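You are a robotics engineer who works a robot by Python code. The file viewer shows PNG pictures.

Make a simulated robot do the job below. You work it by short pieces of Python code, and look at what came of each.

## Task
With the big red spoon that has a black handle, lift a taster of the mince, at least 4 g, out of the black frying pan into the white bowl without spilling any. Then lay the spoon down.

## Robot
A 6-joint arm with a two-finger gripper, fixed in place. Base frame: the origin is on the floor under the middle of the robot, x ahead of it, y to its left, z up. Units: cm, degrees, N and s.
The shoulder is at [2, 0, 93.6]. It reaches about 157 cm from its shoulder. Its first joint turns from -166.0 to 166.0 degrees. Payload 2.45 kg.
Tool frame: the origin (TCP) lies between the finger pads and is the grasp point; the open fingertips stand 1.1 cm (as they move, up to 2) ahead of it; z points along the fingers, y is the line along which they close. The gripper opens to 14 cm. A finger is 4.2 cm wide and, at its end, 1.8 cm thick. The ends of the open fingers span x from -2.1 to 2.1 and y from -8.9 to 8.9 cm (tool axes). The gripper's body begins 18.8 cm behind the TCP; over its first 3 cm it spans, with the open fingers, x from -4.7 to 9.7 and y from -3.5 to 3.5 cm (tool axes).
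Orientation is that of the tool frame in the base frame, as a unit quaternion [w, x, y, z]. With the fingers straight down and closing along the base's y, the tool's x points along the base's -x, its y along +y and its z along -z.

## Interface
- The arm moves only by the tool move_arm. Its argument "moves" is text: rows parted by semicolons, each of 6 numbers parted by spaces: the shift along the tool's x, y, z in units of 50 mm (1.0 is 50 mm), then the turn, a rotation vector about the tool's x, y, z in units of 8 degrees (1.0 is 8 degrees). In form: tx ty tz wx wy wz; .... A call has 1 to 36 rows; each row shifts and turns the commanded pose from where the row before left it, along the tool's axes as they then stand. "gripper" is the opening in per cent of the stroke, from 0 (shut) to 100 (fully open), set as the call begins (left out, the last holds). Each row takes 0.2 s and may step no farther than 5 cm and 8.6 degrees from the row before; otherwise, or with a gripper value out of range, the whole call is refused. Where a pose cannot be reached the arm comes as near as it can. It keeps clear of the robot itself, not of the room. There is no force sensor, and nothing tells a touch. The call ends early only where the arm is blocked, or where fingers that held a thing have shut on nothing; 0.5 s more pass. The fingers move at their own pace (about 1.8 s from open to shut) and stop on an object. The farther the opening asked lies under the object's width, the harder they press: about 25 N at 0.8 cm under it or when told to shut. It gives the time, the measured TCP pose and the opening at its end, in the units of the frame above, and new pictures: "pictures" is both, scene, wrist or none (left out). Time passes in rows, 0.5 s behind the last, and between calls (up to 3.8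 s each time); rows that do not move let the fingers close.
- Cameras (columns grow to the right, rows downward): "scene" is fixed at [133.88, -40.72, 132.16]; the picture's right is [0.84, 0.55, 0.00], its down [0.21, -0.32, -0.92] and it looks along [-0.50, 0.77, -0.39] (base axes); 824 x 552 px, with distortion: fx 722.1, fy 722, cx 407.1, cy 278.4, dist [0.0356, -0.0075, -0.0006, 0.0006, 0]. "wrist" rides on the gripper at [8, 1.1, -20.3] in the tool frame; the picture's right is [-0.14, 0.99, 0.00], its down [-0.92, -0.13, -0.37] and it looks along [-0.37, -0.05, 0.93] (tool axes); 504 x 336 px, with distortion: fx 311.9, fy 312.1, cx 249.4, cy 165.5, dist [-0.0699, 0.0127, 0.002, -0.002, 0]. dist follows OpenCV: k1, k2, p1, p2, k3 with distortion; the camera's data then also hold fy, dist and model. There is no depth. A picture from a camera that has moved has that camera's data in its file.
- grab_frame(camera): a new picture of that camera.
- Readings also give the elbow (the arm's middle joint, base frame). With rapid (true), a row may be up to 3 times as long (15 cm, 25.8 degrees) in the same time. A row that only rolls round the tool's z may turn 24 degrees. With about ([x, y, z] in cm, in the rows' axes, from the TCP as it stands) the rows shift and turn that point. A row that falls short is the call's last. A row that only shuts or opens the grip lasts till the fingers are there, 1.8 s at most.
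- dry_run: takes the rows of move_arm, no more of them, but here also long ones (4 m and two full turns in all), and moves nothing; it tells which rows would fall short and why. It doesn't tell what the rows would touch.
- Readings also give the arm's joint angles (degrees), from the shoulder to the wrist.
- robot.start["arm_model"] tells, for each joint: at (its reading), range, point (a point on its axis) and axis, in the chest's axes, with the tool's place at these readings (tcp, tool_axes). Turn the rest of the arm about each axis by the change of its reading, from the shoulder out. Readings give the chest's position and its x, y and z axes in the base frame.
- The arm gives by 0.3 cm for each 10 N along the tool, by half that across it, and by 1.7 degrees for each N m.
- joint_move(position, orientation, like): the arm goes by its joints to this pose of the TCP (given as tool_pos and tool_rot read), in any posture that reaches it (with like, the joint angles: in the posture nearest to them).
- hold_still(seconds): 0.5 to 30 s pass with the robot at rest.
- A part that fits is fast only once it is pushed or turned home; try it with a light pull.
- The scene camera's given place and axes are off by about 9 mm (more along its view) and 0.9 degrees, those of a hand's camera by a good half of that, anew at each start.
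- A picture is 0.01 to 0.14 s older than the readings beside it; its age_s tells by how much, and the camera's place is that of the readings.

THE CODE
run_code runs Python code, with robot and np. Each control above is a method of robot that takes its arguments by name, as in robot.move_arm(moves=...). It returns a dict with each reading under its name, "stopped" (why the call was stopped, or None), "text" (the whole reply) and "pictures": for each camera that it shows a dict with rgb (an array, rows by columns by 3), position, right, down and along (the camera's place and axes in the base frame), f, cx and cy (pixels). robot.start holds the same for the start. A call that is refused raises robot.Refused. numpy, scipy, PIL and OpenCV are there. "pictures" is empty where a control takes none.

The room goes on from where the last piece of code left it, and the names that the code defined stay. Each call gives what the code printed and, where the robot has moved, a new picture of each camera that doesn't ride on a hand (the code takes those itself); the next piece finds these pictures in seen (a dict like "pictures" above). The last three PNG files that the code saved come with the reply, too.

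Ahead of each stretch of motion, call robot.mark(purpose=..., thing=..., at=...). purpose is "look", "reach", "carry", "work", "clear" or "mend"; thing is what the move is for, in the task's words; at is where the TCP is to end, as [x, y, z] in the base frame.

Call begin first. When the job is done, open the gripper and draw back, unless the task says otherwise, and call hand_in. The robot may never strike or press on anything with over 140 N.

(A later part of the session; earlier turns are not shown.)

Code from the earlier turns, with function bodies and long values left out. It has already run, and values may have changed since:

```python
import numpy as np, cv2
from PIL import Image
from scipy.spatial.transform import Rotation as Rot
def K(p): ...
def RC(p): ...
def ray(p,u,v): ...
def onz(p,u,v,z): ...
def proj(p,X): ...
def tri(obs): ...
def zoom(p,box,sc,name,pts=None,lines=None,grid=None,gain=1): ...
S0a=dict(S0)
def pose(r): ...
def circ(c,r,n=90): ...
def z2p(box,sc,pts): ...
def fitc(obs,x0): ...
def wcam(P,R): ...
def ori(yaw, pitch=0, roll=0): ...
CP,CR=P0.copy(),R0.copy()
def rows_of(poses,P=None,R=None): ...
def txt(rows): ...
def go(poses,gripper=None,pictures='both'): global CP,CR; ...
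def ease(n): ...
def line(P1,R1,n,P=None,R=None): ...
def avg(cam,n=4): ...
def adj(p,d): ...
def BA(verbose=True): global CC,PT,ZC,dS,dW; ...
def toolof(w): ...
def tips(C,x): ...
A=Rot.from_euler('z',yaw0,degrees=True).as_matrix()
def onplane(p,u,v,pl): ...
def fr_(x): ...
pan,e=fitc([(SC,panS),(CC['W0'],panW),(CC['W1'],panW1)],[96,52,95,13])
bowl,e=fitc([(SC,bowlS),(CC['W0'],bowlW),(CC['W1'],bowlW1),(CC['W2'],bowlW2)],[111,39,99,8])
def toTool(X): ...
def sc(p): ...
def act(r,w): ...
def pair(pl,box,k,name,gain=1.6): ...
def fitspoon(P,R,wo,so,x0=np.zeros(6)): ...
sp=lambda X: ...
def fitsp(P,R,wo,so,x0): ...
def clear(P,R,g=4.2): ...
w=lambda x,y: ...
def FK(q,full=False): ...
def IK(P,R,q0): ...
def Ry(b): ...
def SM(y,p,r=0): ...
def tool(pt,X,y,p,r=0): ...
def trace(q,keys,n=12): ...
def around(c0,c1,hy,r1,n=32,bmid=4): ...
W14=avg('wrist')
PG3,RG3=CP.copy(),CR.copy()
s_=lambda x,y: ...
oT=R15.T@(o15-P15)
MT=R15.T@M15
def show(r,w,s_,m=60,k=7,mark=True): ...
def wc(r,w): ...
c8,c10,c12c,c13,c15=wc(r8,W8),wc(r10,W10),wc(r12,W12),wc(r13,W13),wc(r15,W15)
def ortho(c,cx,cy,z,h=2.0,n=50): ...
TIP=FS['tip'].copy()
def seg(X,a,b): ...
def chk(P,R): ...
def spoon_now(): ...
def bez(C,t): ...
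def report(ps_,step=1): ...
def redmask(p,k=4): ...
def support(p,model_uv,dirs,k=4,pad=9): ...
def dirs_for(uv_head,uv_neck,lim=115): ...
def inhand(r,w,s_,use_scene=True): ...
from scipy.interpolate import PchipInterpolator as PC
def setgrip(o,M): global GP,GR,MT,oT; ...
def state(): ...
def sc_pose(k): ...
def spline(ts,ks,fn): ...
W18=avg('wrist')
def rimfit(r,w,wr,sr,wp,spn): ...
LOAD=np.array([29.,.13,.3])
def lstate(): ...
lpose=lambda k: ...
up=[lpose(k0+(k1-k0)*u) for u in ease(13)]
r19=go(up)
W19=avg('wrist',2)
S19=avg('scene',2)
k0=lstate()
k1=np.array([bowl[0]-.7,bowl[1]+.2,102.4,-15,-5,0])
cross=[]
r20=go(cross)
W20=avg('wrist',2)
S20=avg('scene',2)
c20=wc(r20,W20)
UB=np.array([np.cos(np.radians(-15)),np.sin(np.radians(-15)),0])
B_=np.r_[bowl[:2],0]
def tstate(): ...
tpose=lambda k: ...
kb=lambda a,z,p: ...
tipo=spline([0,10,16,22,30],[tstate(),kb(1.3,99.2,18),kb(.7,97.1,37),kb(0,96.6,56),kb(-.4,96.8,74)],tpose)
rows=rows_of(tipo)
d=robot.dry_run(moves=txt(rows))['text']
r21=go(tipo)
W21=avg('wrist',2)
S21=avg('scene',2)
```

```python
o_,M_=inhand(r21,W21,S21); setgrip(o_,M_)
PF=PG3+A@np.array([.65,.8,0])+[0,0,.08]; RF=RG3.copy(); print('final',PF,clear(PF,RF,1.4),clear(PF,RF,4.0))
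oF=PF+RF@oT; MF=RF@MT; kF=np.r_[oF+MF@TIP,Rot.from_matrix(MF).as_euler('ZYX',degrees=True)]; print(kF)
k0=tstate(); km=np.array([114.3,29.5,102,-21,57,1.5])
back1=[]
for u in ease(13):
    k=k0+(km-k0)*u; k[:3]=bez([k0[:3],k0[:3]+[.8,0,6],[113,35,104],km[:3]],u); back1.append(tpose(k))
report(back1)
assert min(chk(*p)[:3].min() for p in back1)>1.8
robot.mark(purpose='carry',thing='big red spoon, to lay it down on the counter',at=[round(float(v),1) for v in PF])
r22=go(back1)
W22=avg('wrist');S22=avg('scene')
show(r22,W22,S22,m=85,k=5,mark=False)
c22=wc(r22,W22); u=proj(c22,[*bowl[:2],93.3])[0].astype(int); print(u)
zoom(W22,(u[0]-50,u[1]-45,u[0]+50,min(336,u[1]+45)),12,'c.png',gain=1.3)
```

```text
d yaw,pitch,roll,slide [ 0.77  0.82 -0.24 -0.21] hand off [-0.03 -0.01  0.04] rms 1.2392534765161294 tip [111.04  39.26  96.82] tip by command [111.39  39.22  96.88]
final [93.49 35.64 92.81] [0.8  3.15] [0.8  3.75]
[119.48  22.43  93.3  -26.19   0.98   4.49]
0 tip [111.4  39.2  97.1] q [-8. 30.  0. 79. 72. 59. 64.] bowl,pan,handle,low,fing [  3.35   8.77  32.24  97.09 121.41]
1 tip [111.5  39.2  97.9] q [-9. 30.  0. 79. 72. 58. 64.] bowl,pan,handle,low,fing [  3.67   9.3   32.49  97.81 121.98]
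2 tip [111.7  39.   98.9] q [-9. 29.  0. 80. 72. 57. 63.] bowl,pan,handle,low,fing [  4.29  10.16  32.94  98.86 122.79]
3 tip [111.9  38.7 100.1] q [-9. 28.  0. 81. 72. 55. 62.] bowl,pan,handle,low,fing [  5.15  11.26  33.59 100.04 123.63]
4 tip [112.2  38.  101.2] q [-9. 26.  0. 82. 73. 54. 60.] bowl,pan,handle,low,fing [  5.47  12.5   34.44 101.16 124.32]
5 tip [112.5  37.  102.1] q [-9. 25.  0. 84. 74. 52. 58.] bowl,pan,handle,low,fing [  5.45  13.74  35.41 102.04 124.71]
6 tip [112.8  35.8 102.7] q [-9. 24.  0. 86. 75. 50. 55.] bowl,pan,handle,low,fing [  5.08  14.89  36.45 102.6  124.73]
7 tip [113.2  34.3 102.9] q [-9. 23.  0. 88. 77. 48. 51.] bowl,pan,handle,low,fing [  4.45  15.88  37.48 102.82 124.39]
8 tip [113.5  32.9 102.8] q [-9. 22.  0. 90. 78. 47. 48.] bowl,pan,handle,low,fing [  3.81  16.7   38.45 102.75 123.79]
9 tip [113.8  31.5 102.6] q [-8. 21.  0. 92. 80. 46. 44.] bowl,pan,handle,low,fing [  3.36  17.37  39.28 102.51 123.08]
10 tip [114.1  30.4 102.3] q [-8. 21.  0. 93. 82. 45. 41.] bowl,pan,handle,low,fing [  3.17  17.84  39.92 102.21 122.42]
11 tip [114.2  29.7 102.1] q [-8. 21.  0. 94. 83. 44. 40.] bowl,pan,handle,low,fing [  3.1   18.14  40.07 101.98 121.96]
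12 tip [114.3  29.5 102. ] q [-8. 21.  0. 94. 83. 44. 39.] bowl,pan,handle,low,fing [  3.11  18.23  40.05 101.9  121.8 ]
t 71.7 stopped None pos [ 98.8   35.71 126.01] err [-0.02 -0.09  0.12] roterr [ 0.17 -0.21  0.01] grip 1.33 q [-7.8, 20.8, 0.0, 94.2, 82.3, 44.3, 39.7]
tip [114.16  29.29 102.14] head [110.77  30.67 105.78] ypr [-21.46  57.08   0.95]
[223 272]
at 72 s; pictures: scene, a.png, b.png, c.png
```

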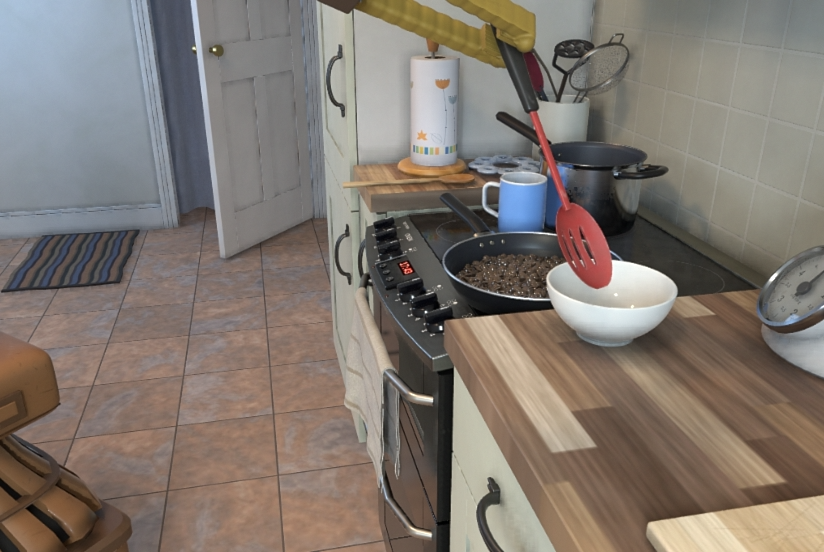

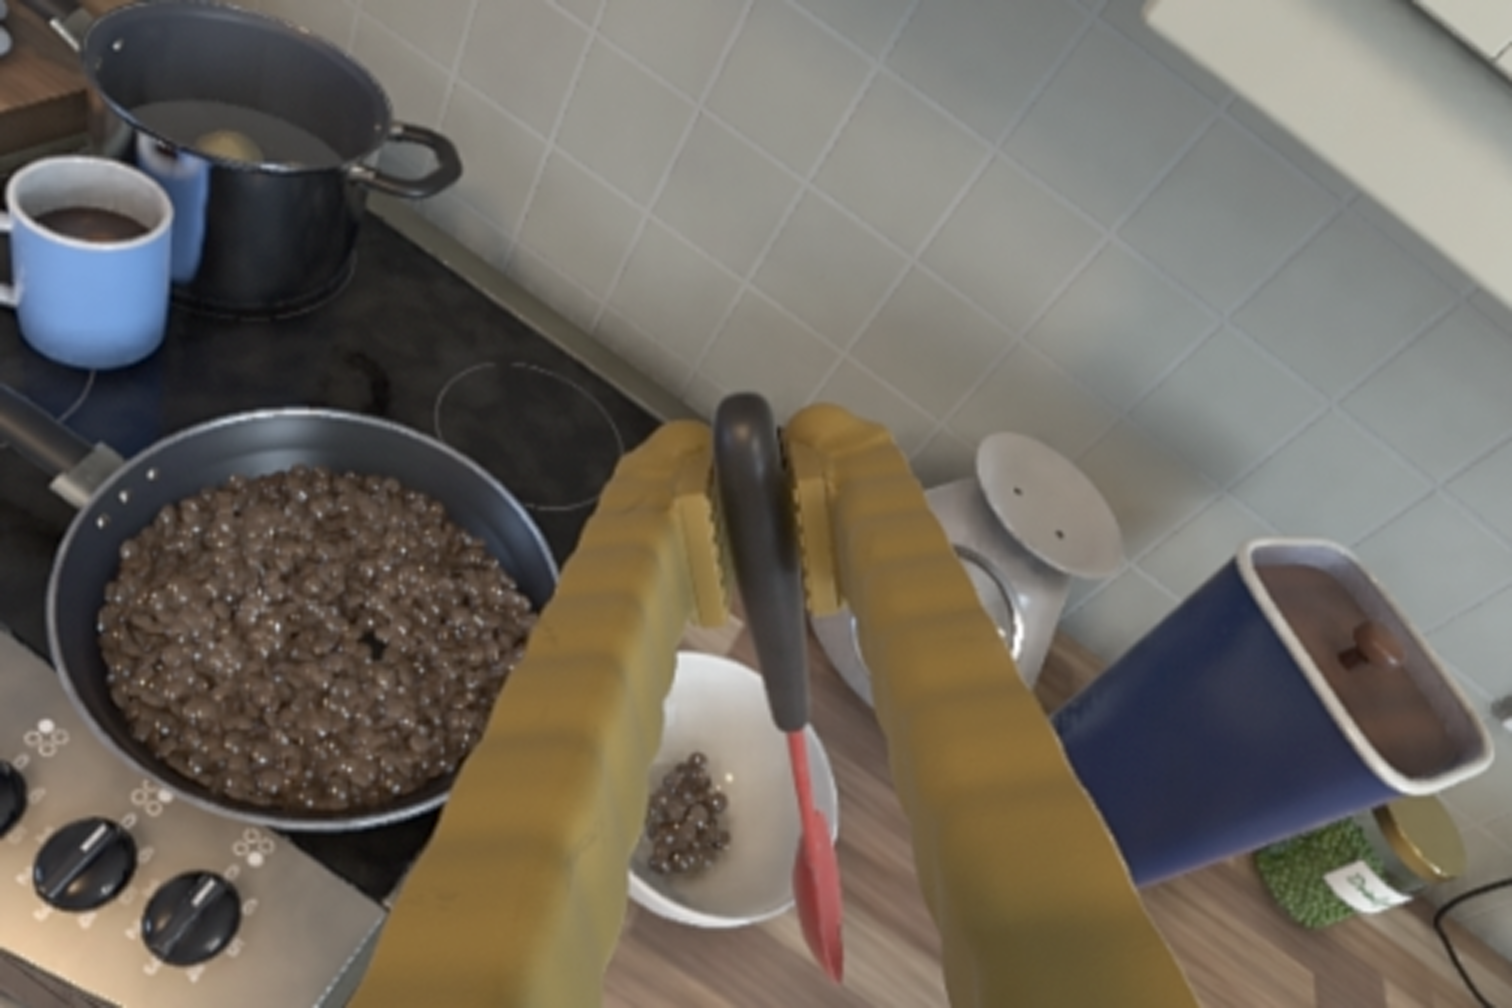

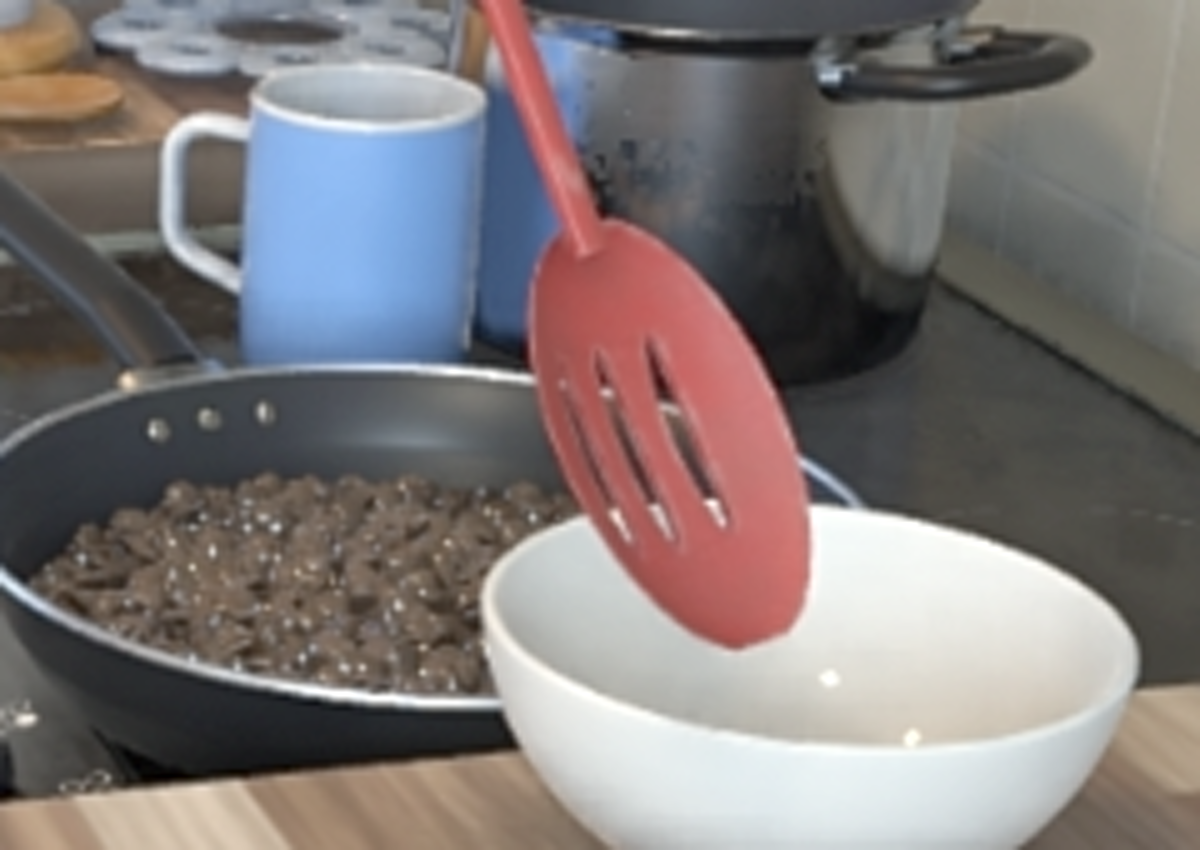

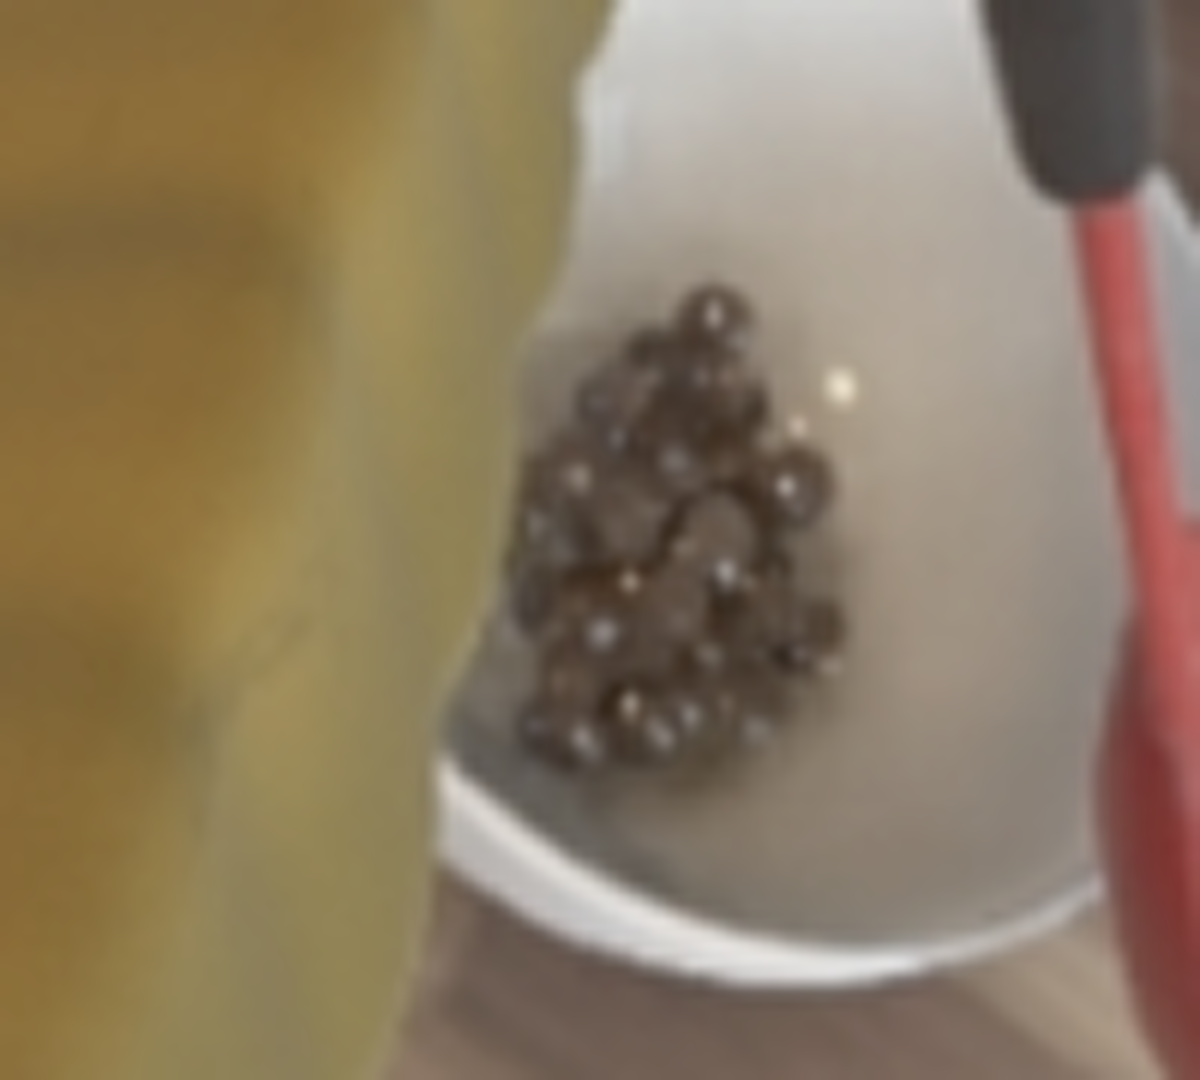

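```python
W22=avg('wrist',10); c22=wc(r22,W22)
def orthoimg(c,cx,cy,z,h,n):
    g=np.linspace(-h,h,n); X,Y=np.meshgrid(cx+g,cy-g); uv=proj(c,np.c_[X.ravel(),Y.ravel(),np.full(n*n,z)]).astype(np.float32).reshape(n,n,2)
    return cv2.remap(c['rgb'],uv[...,0],uv[...,1],cv2.INTER_LANCZOS4)
im=orthoimg(c22,bowl[0]+1,bowl[1],93.6,5,800); im2=orthoimg(wc(r21,W21),bowl[0]+1,bowl[1],93.6,5,800)
m=(im[...,0]<95)&(im[...,0].astype(int)-im[...,2]<32); m=cv2.morphologyEx(m.astype(np.uint8),cv2.MORPH_CLOSE,np.ones((31,31),np.uint8))
n_,lab,st,_=cv2.connectedComponentsWithStats(m); print('area cm2',st[lab[400,400],4]/6400)
g=lambda a:np.clip((a/150.)**.9*255,0,255).astype(np.uint8)
Image.fromarray(np.hstack([g(im),g(im2)])).save('a.png')
Image.fromarray(g(orthoimg(c10,pan[0]+3,pan[1]-6,89.5,5,800))).save('b.png')
d=np.abs(S22['rgb'].astype(int)-S0a['rgb']).max(2)
Image.fromarray(cv2.resize(np.clip(d[150:,340:]*5,0,255).astype(np.uint8),None,fx=2.5,fy=2.5)).save('c.png')
```

```text
area cm2 32.0284375
at 72 s; pictures: a.png, b.png, c.png
```

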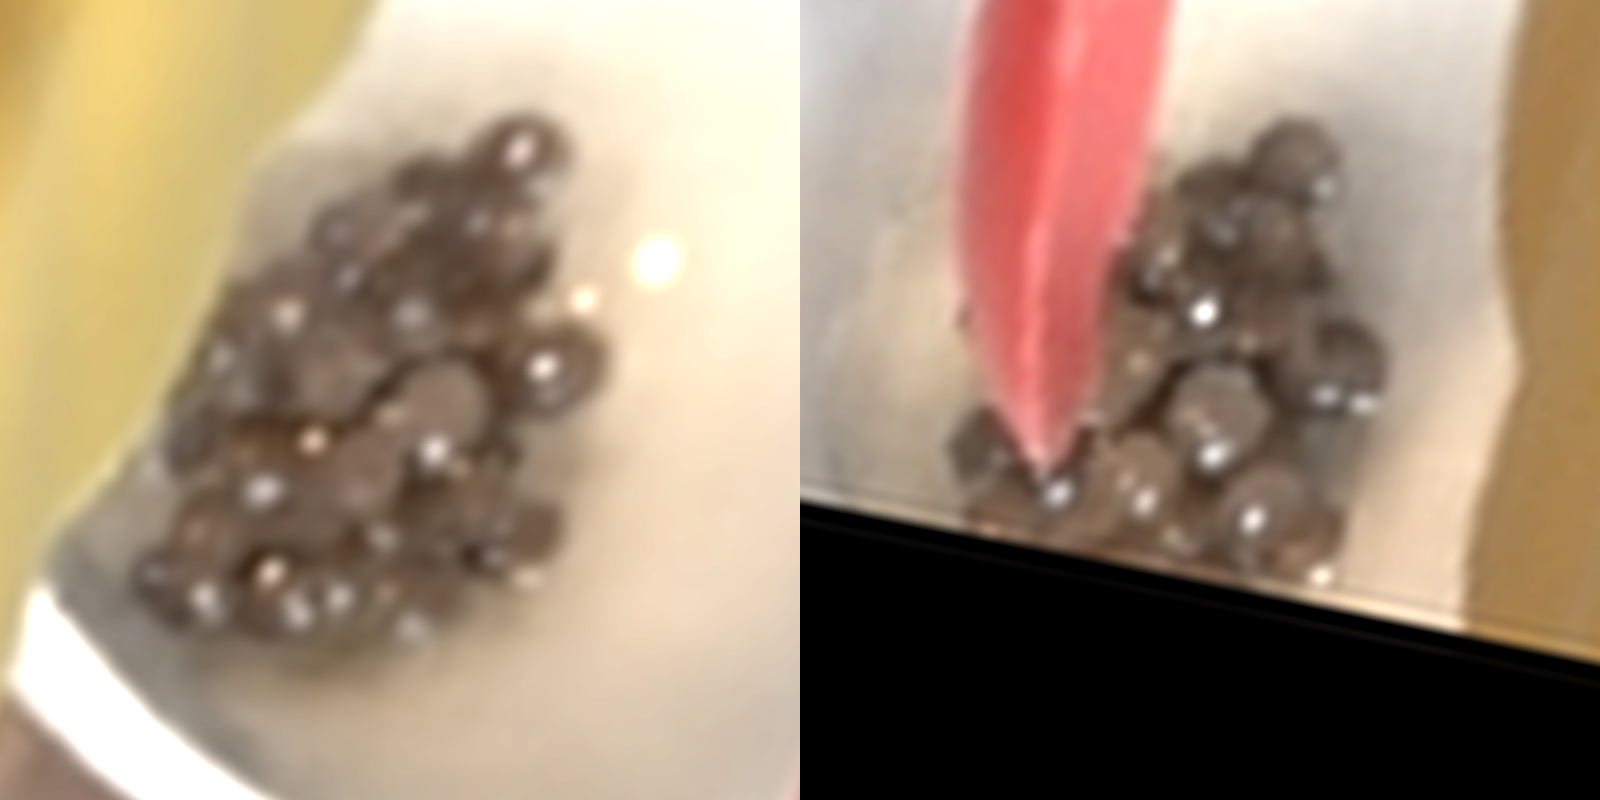

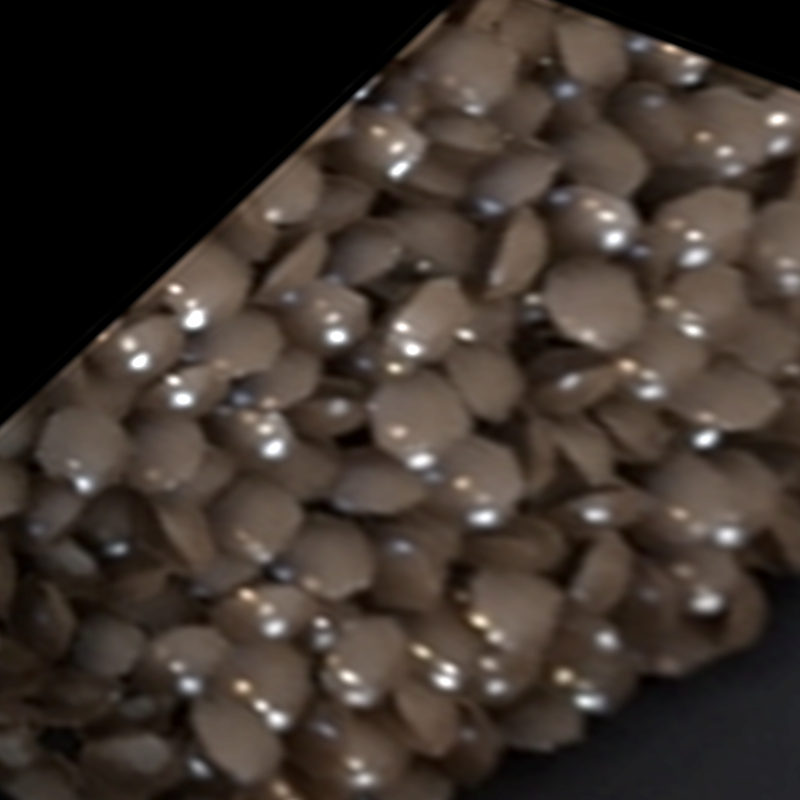

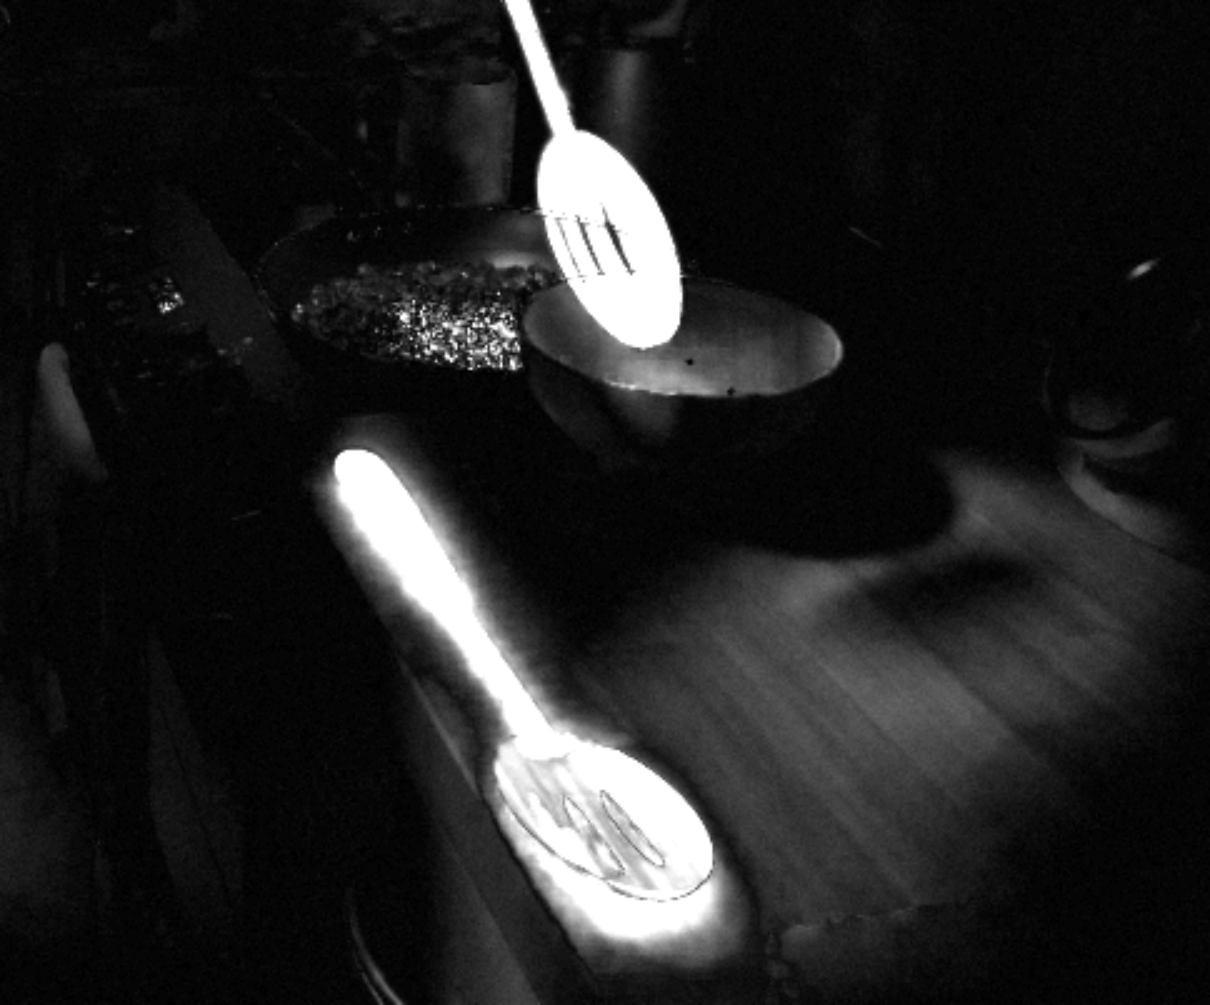

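```python
left=np.array([np.sin(np.radians(26.6)),np.cos(np.radians(26.6)),0])
RF=Rot.from_rotvec(left*np.radians(-.5)).as_matrix()@RG3
Pa=CP.copy(); k0=tstate()
oF=PF+RF@oT; MF=RF@MT; kF=np.r_[oF+MF@TIP,Rot.from_matrix(MF).as_euler('ZYX',degrees=True)]
n=24; lay=[]
zf=PC([-1,0,12,18,n,n+1],[k0[2],k0[2],kF[2]+6,kF[2]+2.8,kF[2],kF[2]])
for i,u in enumerate(np.r_[ease(18),np.ones(n-18)]):
    k=k0+(kF-k0)*u; k[2]=zf(i+1); lay.append(tpose(k))
report(lay,2); print([clear(p,R,1.4).round(1)[0] for p,R in lay[14:]],lay[-1][0])
rows=rows_of(lay); print(np.linalg.norm(rows[:,:3],axis=1).max(),np.linalg.norm(rows[:,3:],axis=1).max())
d=robot.dry_run(moves=txt(rows))['text']; print(d)
assert 'every row is in reach' in d and min(chk(*p)[:3].min() for p in lay)>1.5
robot.mark(purpose='carry',thing='big red spoon, to lay it down on the counter',at=[round(float(v),1) for v in PF])
r23=go(lay)
W23=avg('wrist');S23=avg('scene')
pair([W14,W23],(190,110,320,336),5,'a.png',1.3)
zoom(S23,(410,255,650,420),6,'b.png',gain=1.3)
```

```text
0 tip [114.3  29.4 102. ] q [-8. 21.  0. 95. 84. 44. 38.] bowl,pan,handle,low,fing [  3.11  18.24  39.9  101.87 121.64]
2 tip [114.6  29.  101.8] q [-8. 20.  0. 98. 88. 42. 31.] bowl,pan,handle,low,fing [  3.1   18.3   38.72 101.68 120.37]
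4 tip [115.2  28.2 101.5] q [-10.  19.   0. 103.  98.  39.  15.] bowl,pan,handle,low,fing [  3.18  18.32  36.23 101.33 117.82]
6 tip [116.   27.2 101. ] q [-11.  19.   0. 110. 114.  39.  -8.] bowl,pan,handle,low,fing [  3.12  18.21  32.66 100.86 114.08]
8 tip [116.9  26.  100.5] q [-12.  21.   0. 116. 131.  43. -33.] bowl,pan,handle,low,fing [  2.82  17.15  28.91 100.29 109.46]
10 tip [117.8  24.8  99.9] q [-13.  24.   0. 121. 143.  52. -54.] bowl,pan,handle,low,fing [  2.33  12.52  25.9   99.37 104.54]
12 tip [118.6  23.7  99.2] q [-14.  29.   0. 123. 150.  61. -68.] bowl,pan,handle,low,fing [ 1.75  7.99 24.29 98.14 99.92]
14 tip [119.1  22.9  98.1] q [-13.  34.   0. 124. 153.  68. -77.] bowl,pan,handle,low,fing [ 2.34  4.06 23.92 96.54 95.92]
16 tip [119.4  22.5  96.9] q [-13.  37.   0. 124. 154.  73. -82.] bowl,pan,handle,low,fing [ 3.12  2.51 24.12 95.02 92.86]
18 tip [119.5  22.4  95.8] q [-13.  38.   0. 124. 154.  74. -83.] bowl,pan,handle,low,fing [ 3.53  2.59 24.05 93.88 91.4 ]
20 tip [119.5  22.4  94.6] q [-13.  39.   0. 124. 154.  75. -83.] bowl,pan,handle,low,fing [ 4.15  3.06 23.94 92.66 90.18]
22 tip [119.5  22.4  93.7] q [-13.  40.   0. 124. 154.  76. -84.] bowl,pan,handle,low,fing [ 4.62  3.42 23.89 91.77 89.29]
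23 tip [119.5  22.4  93.6] q [-13.  40.   0. 124. 154.  76. -84.] bowl,pan,handle,low,fing [ 4.69  3.48 23.88 91.63 89.15]
[np.float64(4.7), np.float64(3.1), np.float64(2.1), np.float64(1.6), np.float64(1.3), np.float64(1.0), np.float64(0.8), np.float64(0.8), np.float64(0.8), np.float64(0.8)] [93.49 35.64 92.81]
0.5197011685766157 0.6184236710255605
every row is in reach
t 77.1 stopped None pos [93.51 35.61 92.95] err [ 0.02 -0.03  0.14] roterr [-0.07  0.01 -0.31] grip 1.4 q [-13.3, 39.8, 0.0, 124.2, 154.1, 75.8, -83.9]
at 77 s; pictures: scene, a.png, b.png
```

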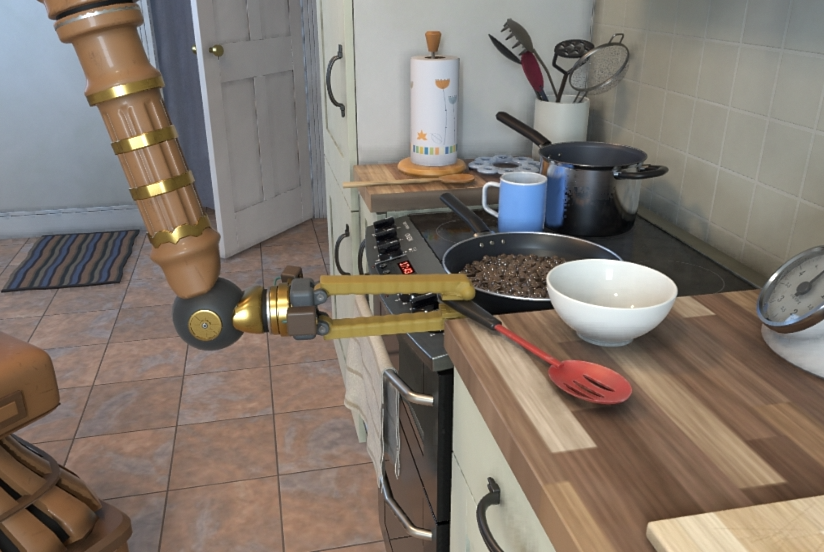

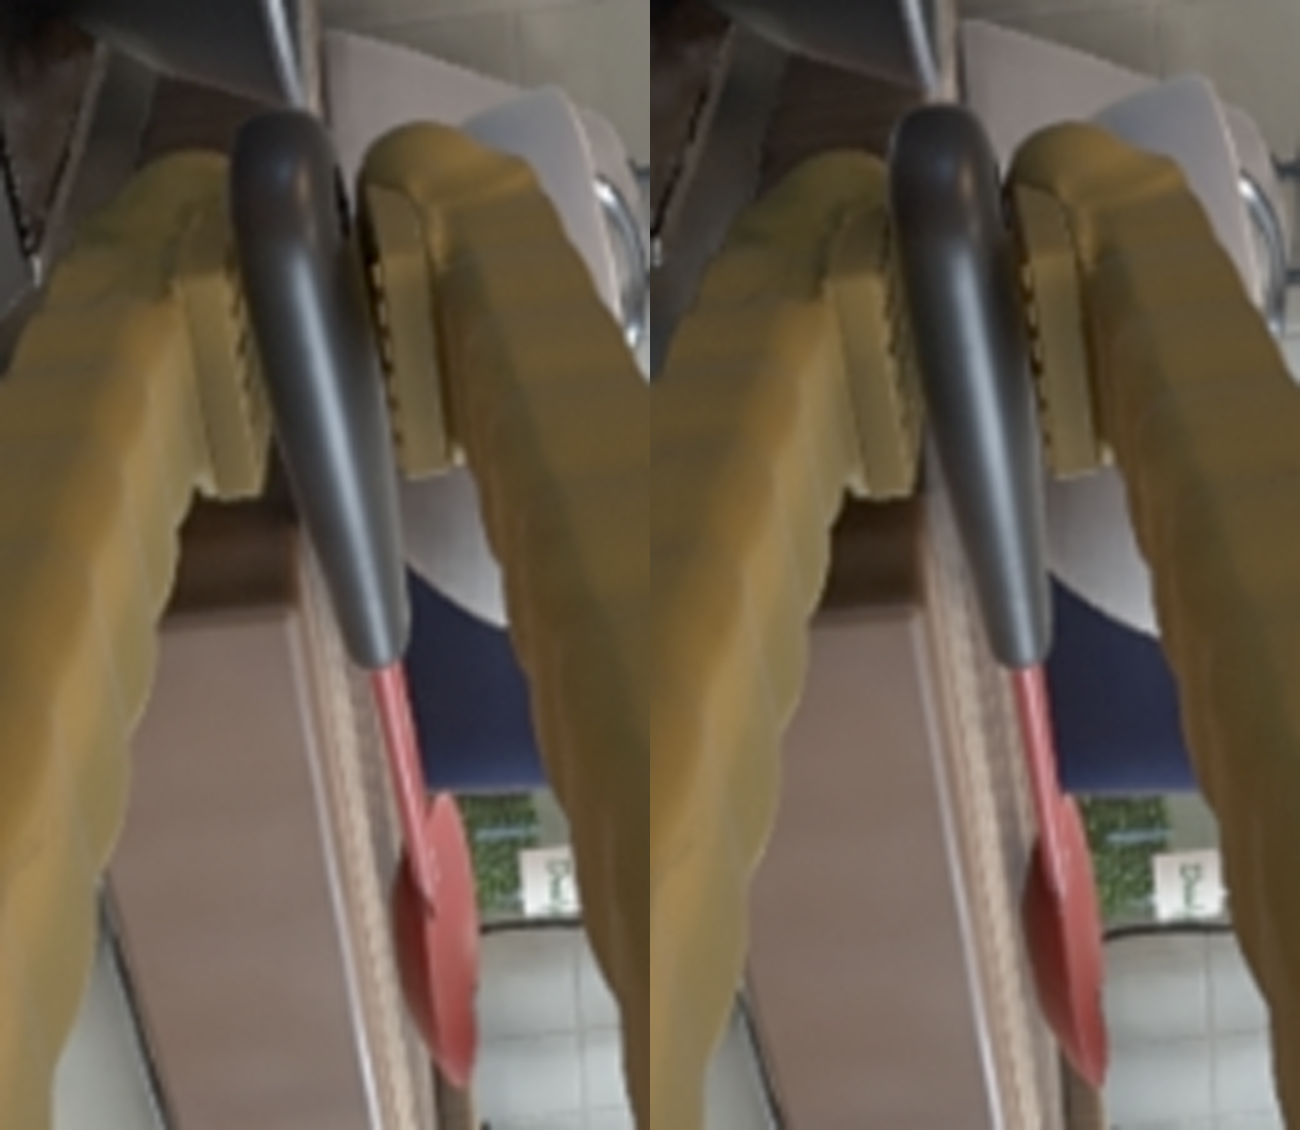

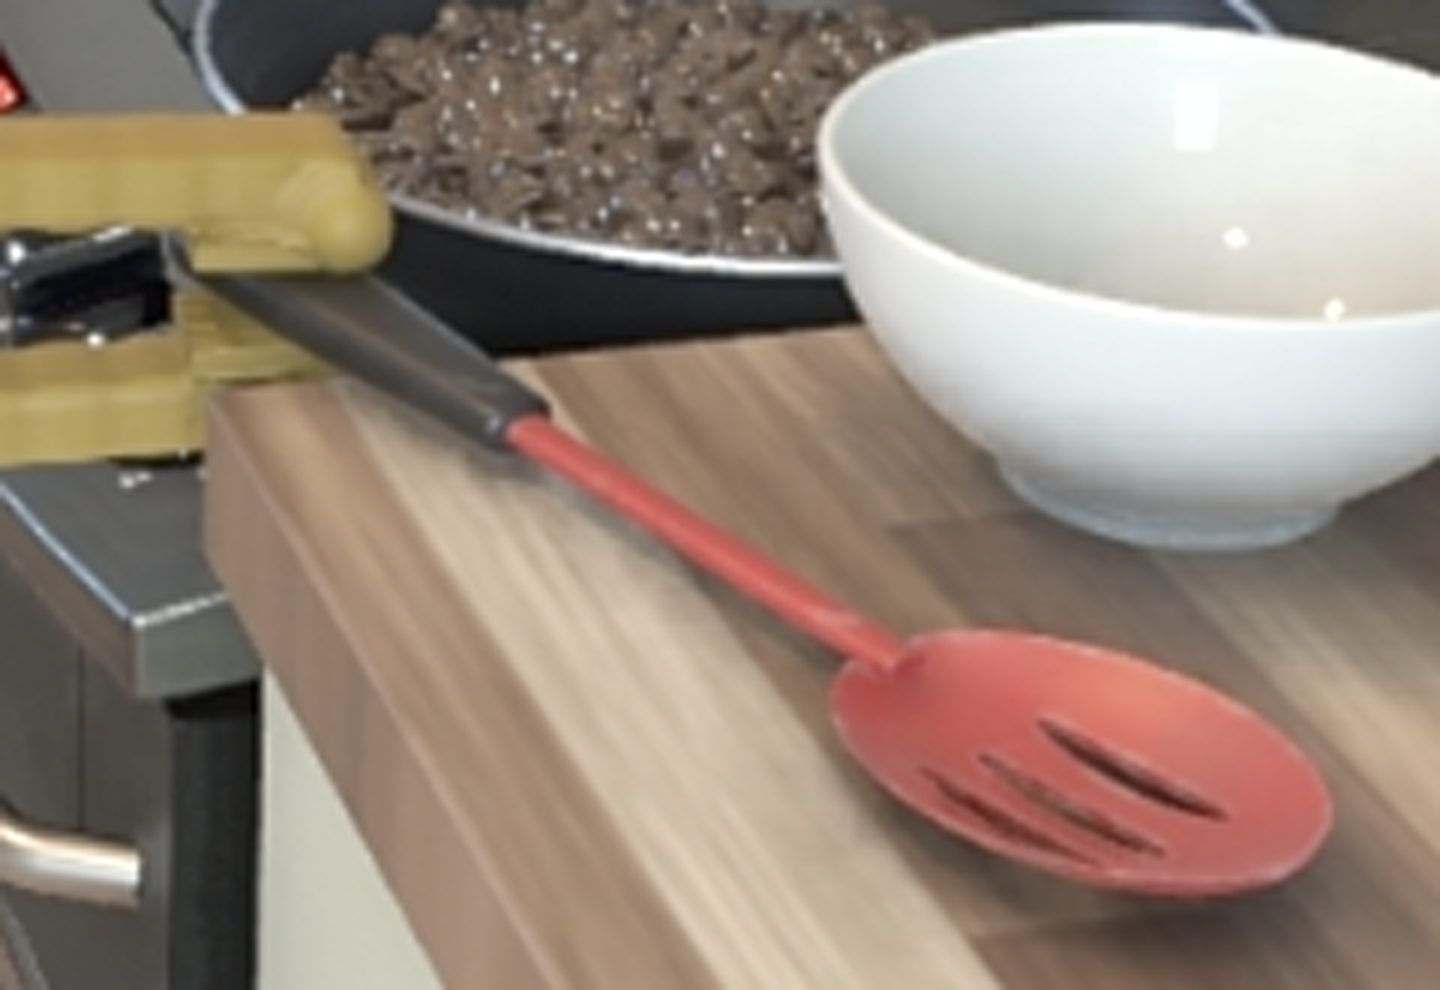

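```python
zt=CR[:,2].copy(); P_a=CP-6.5*zt+[0,0,.4]; P_b=CP-16*zt+[0,0,13]
robot.mark(purpose='clear',thing='big red spoon',at=[round(float(v),1) for v in P_b])
print(robot.dry_run(moves=txt(rows_of(line(P_a,CR,6)+line(P_b,CR,8,P_a,CR))))['text'])
r24=go([(CP,CR)],gripper=30,pictures=None)
assert r24['grip_width']>3.8
r25=go(line(P_a,CR,6),pictures=None)
r26=go(line(P_b,CR,8),gripper=65)
W26=avg('wrist');S26=avg('scene')
zoom(W26,(0,0,504,336),3,'a.png',gain=1.4)
zoom(S26,(350,180,720,430),4,'b.png',gain=1.3)
d=np.abs(S26['rgb'].astype(int)-S0a['rgb']).max(2)
Image.fromarray(cv2.resize(np.clip(d*5,0,255).astype(np.uint8),None,fx=1.7,fy=1.7)).save('c.png')
```

```text
every row is in reach
t 78.0 stopped None pos [93.53 35.62 92.9 ] err [ 0.04 -0.02  0.09] roterr [-0.21  0.01 -0.24] grip 4.14 q [-13.3, 39.8, 0.0, 124.2, 154.1, 75.9, -83.8]
t 79.7 stopped None pos [88.35 31.56 93.1 ] err [-0.05 -0.05 -0.09] roterr [-0.07  0.01 -0.31] grip 4.14 q [-10.8, 37.8, 0.0, 130.7, 152.0, 80.2, -85.4]
t 81.6 stopped None pos [ 80.93  25.82 105.71] err [-0.02  0.1  -0.04] roterr [-0.03 -0.06 -0.24] grip 9.07 q [-6.2, 23.1, 0.0, 138.1, 146.5, 74.6, -80.5]
at 82 s; pictures: scene, a.png, b.png, c.png
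```

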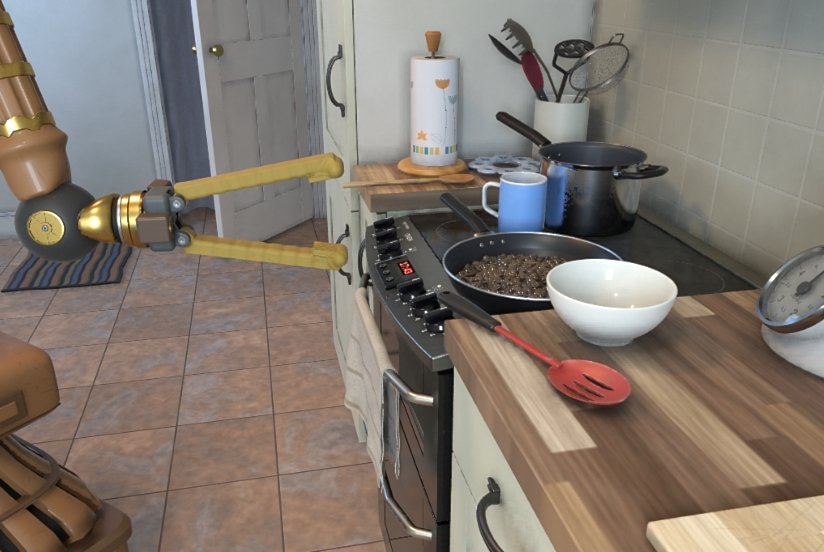

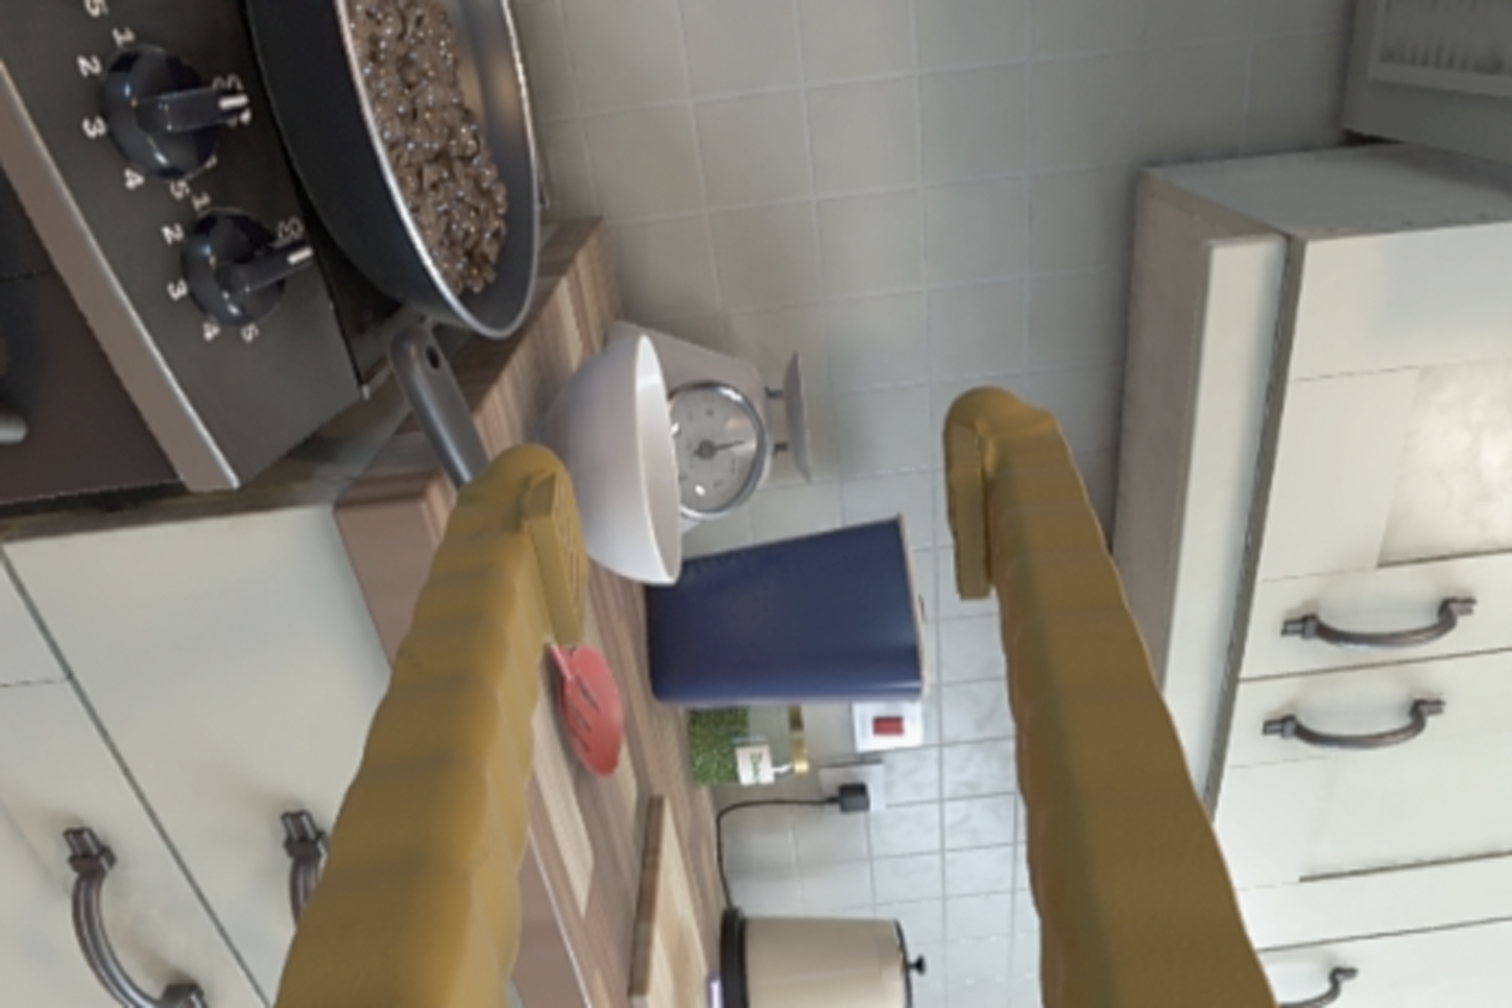

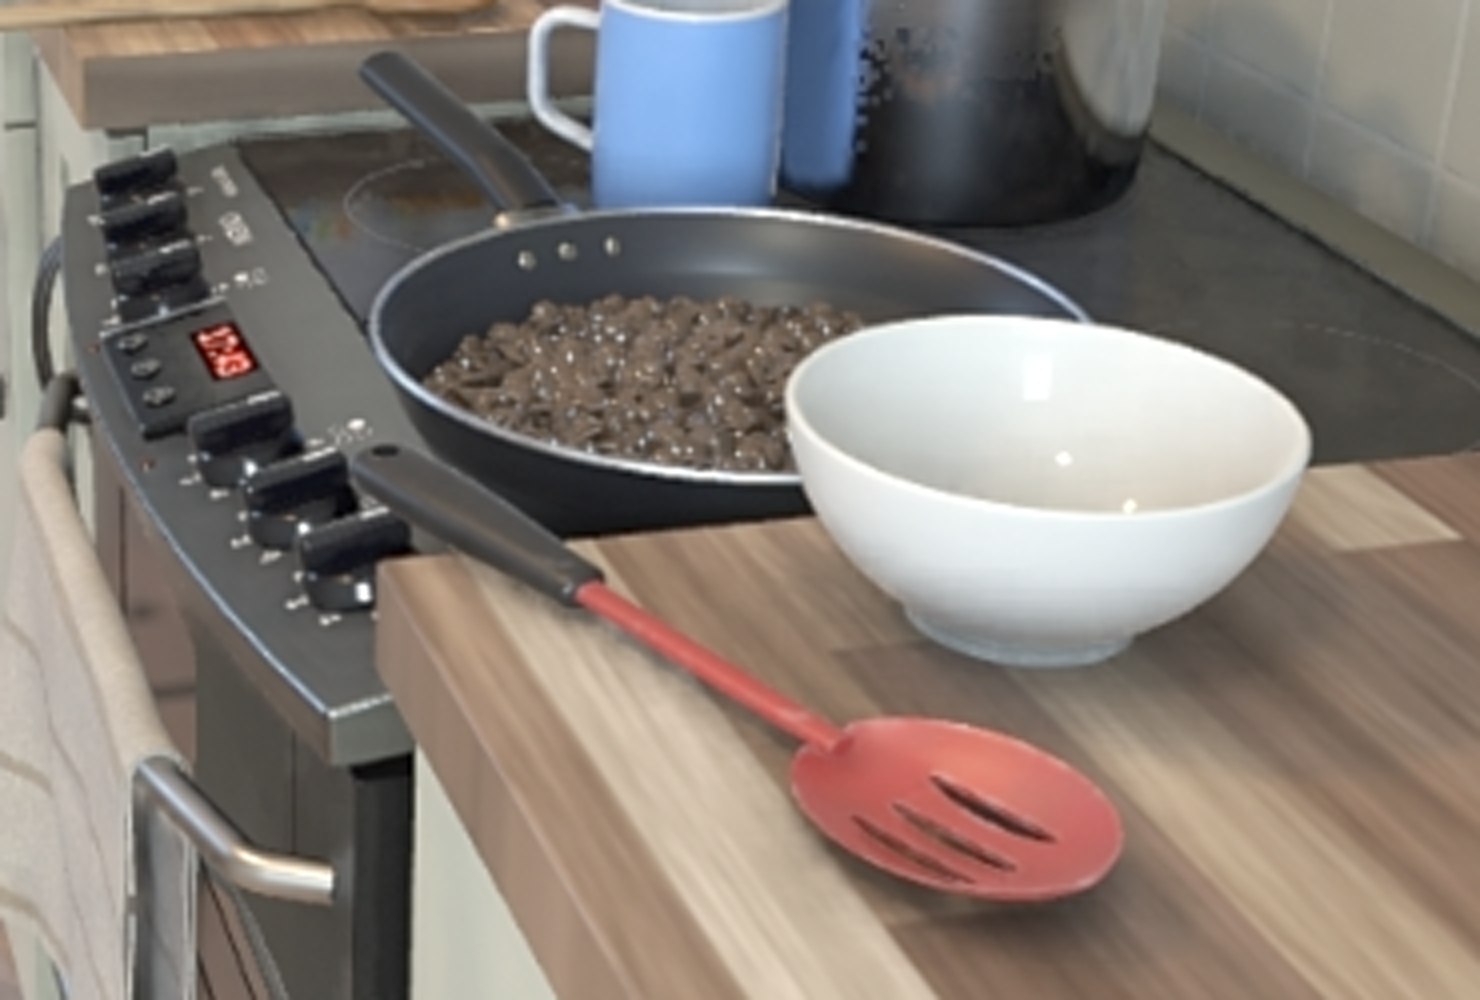

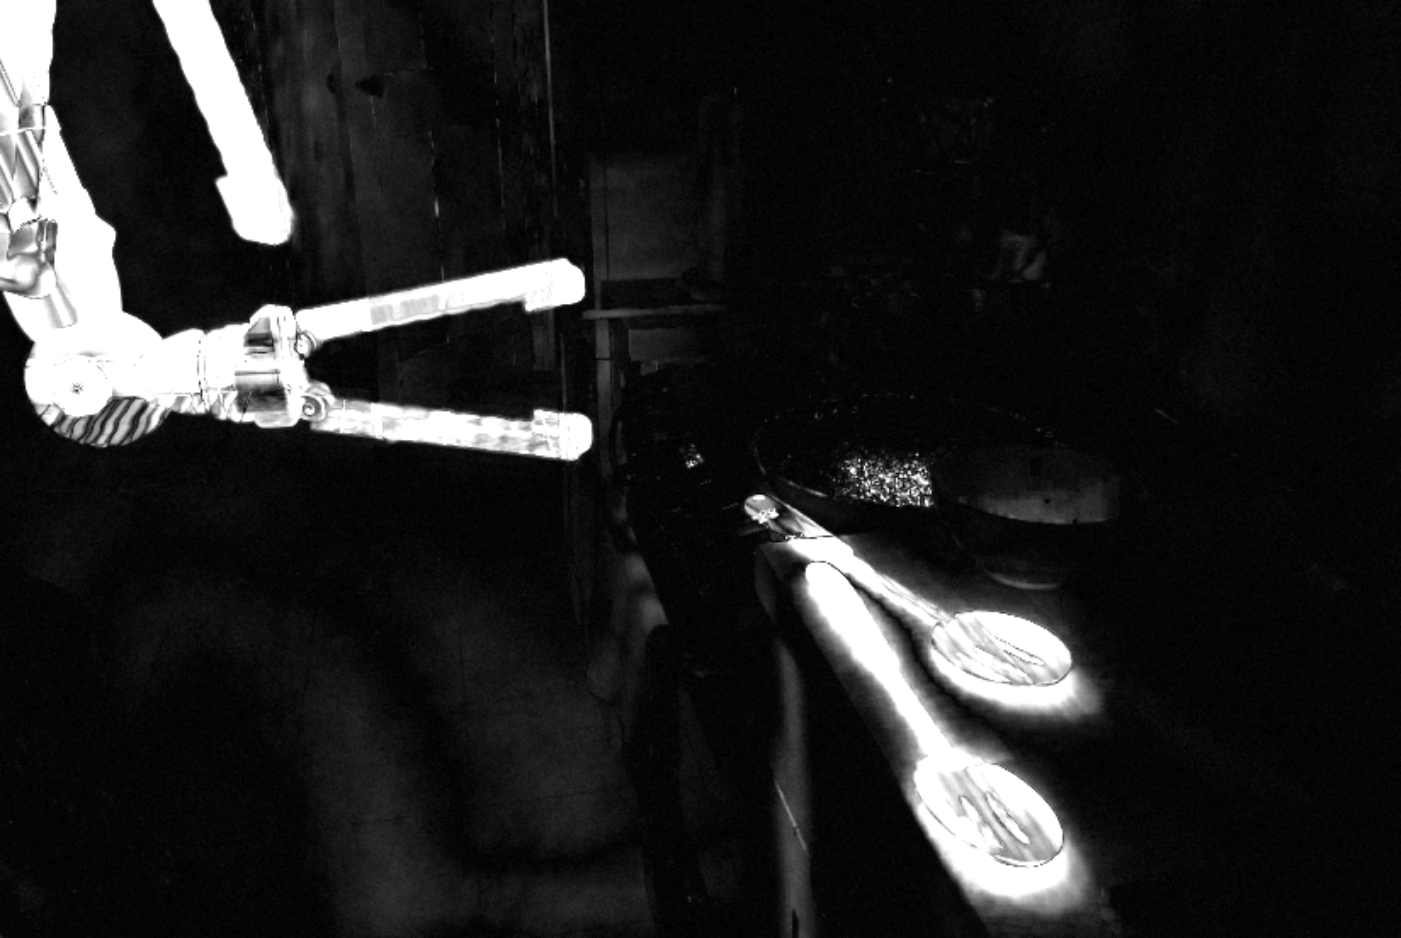

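Request:
hand_in()

```text
Handed in.
```

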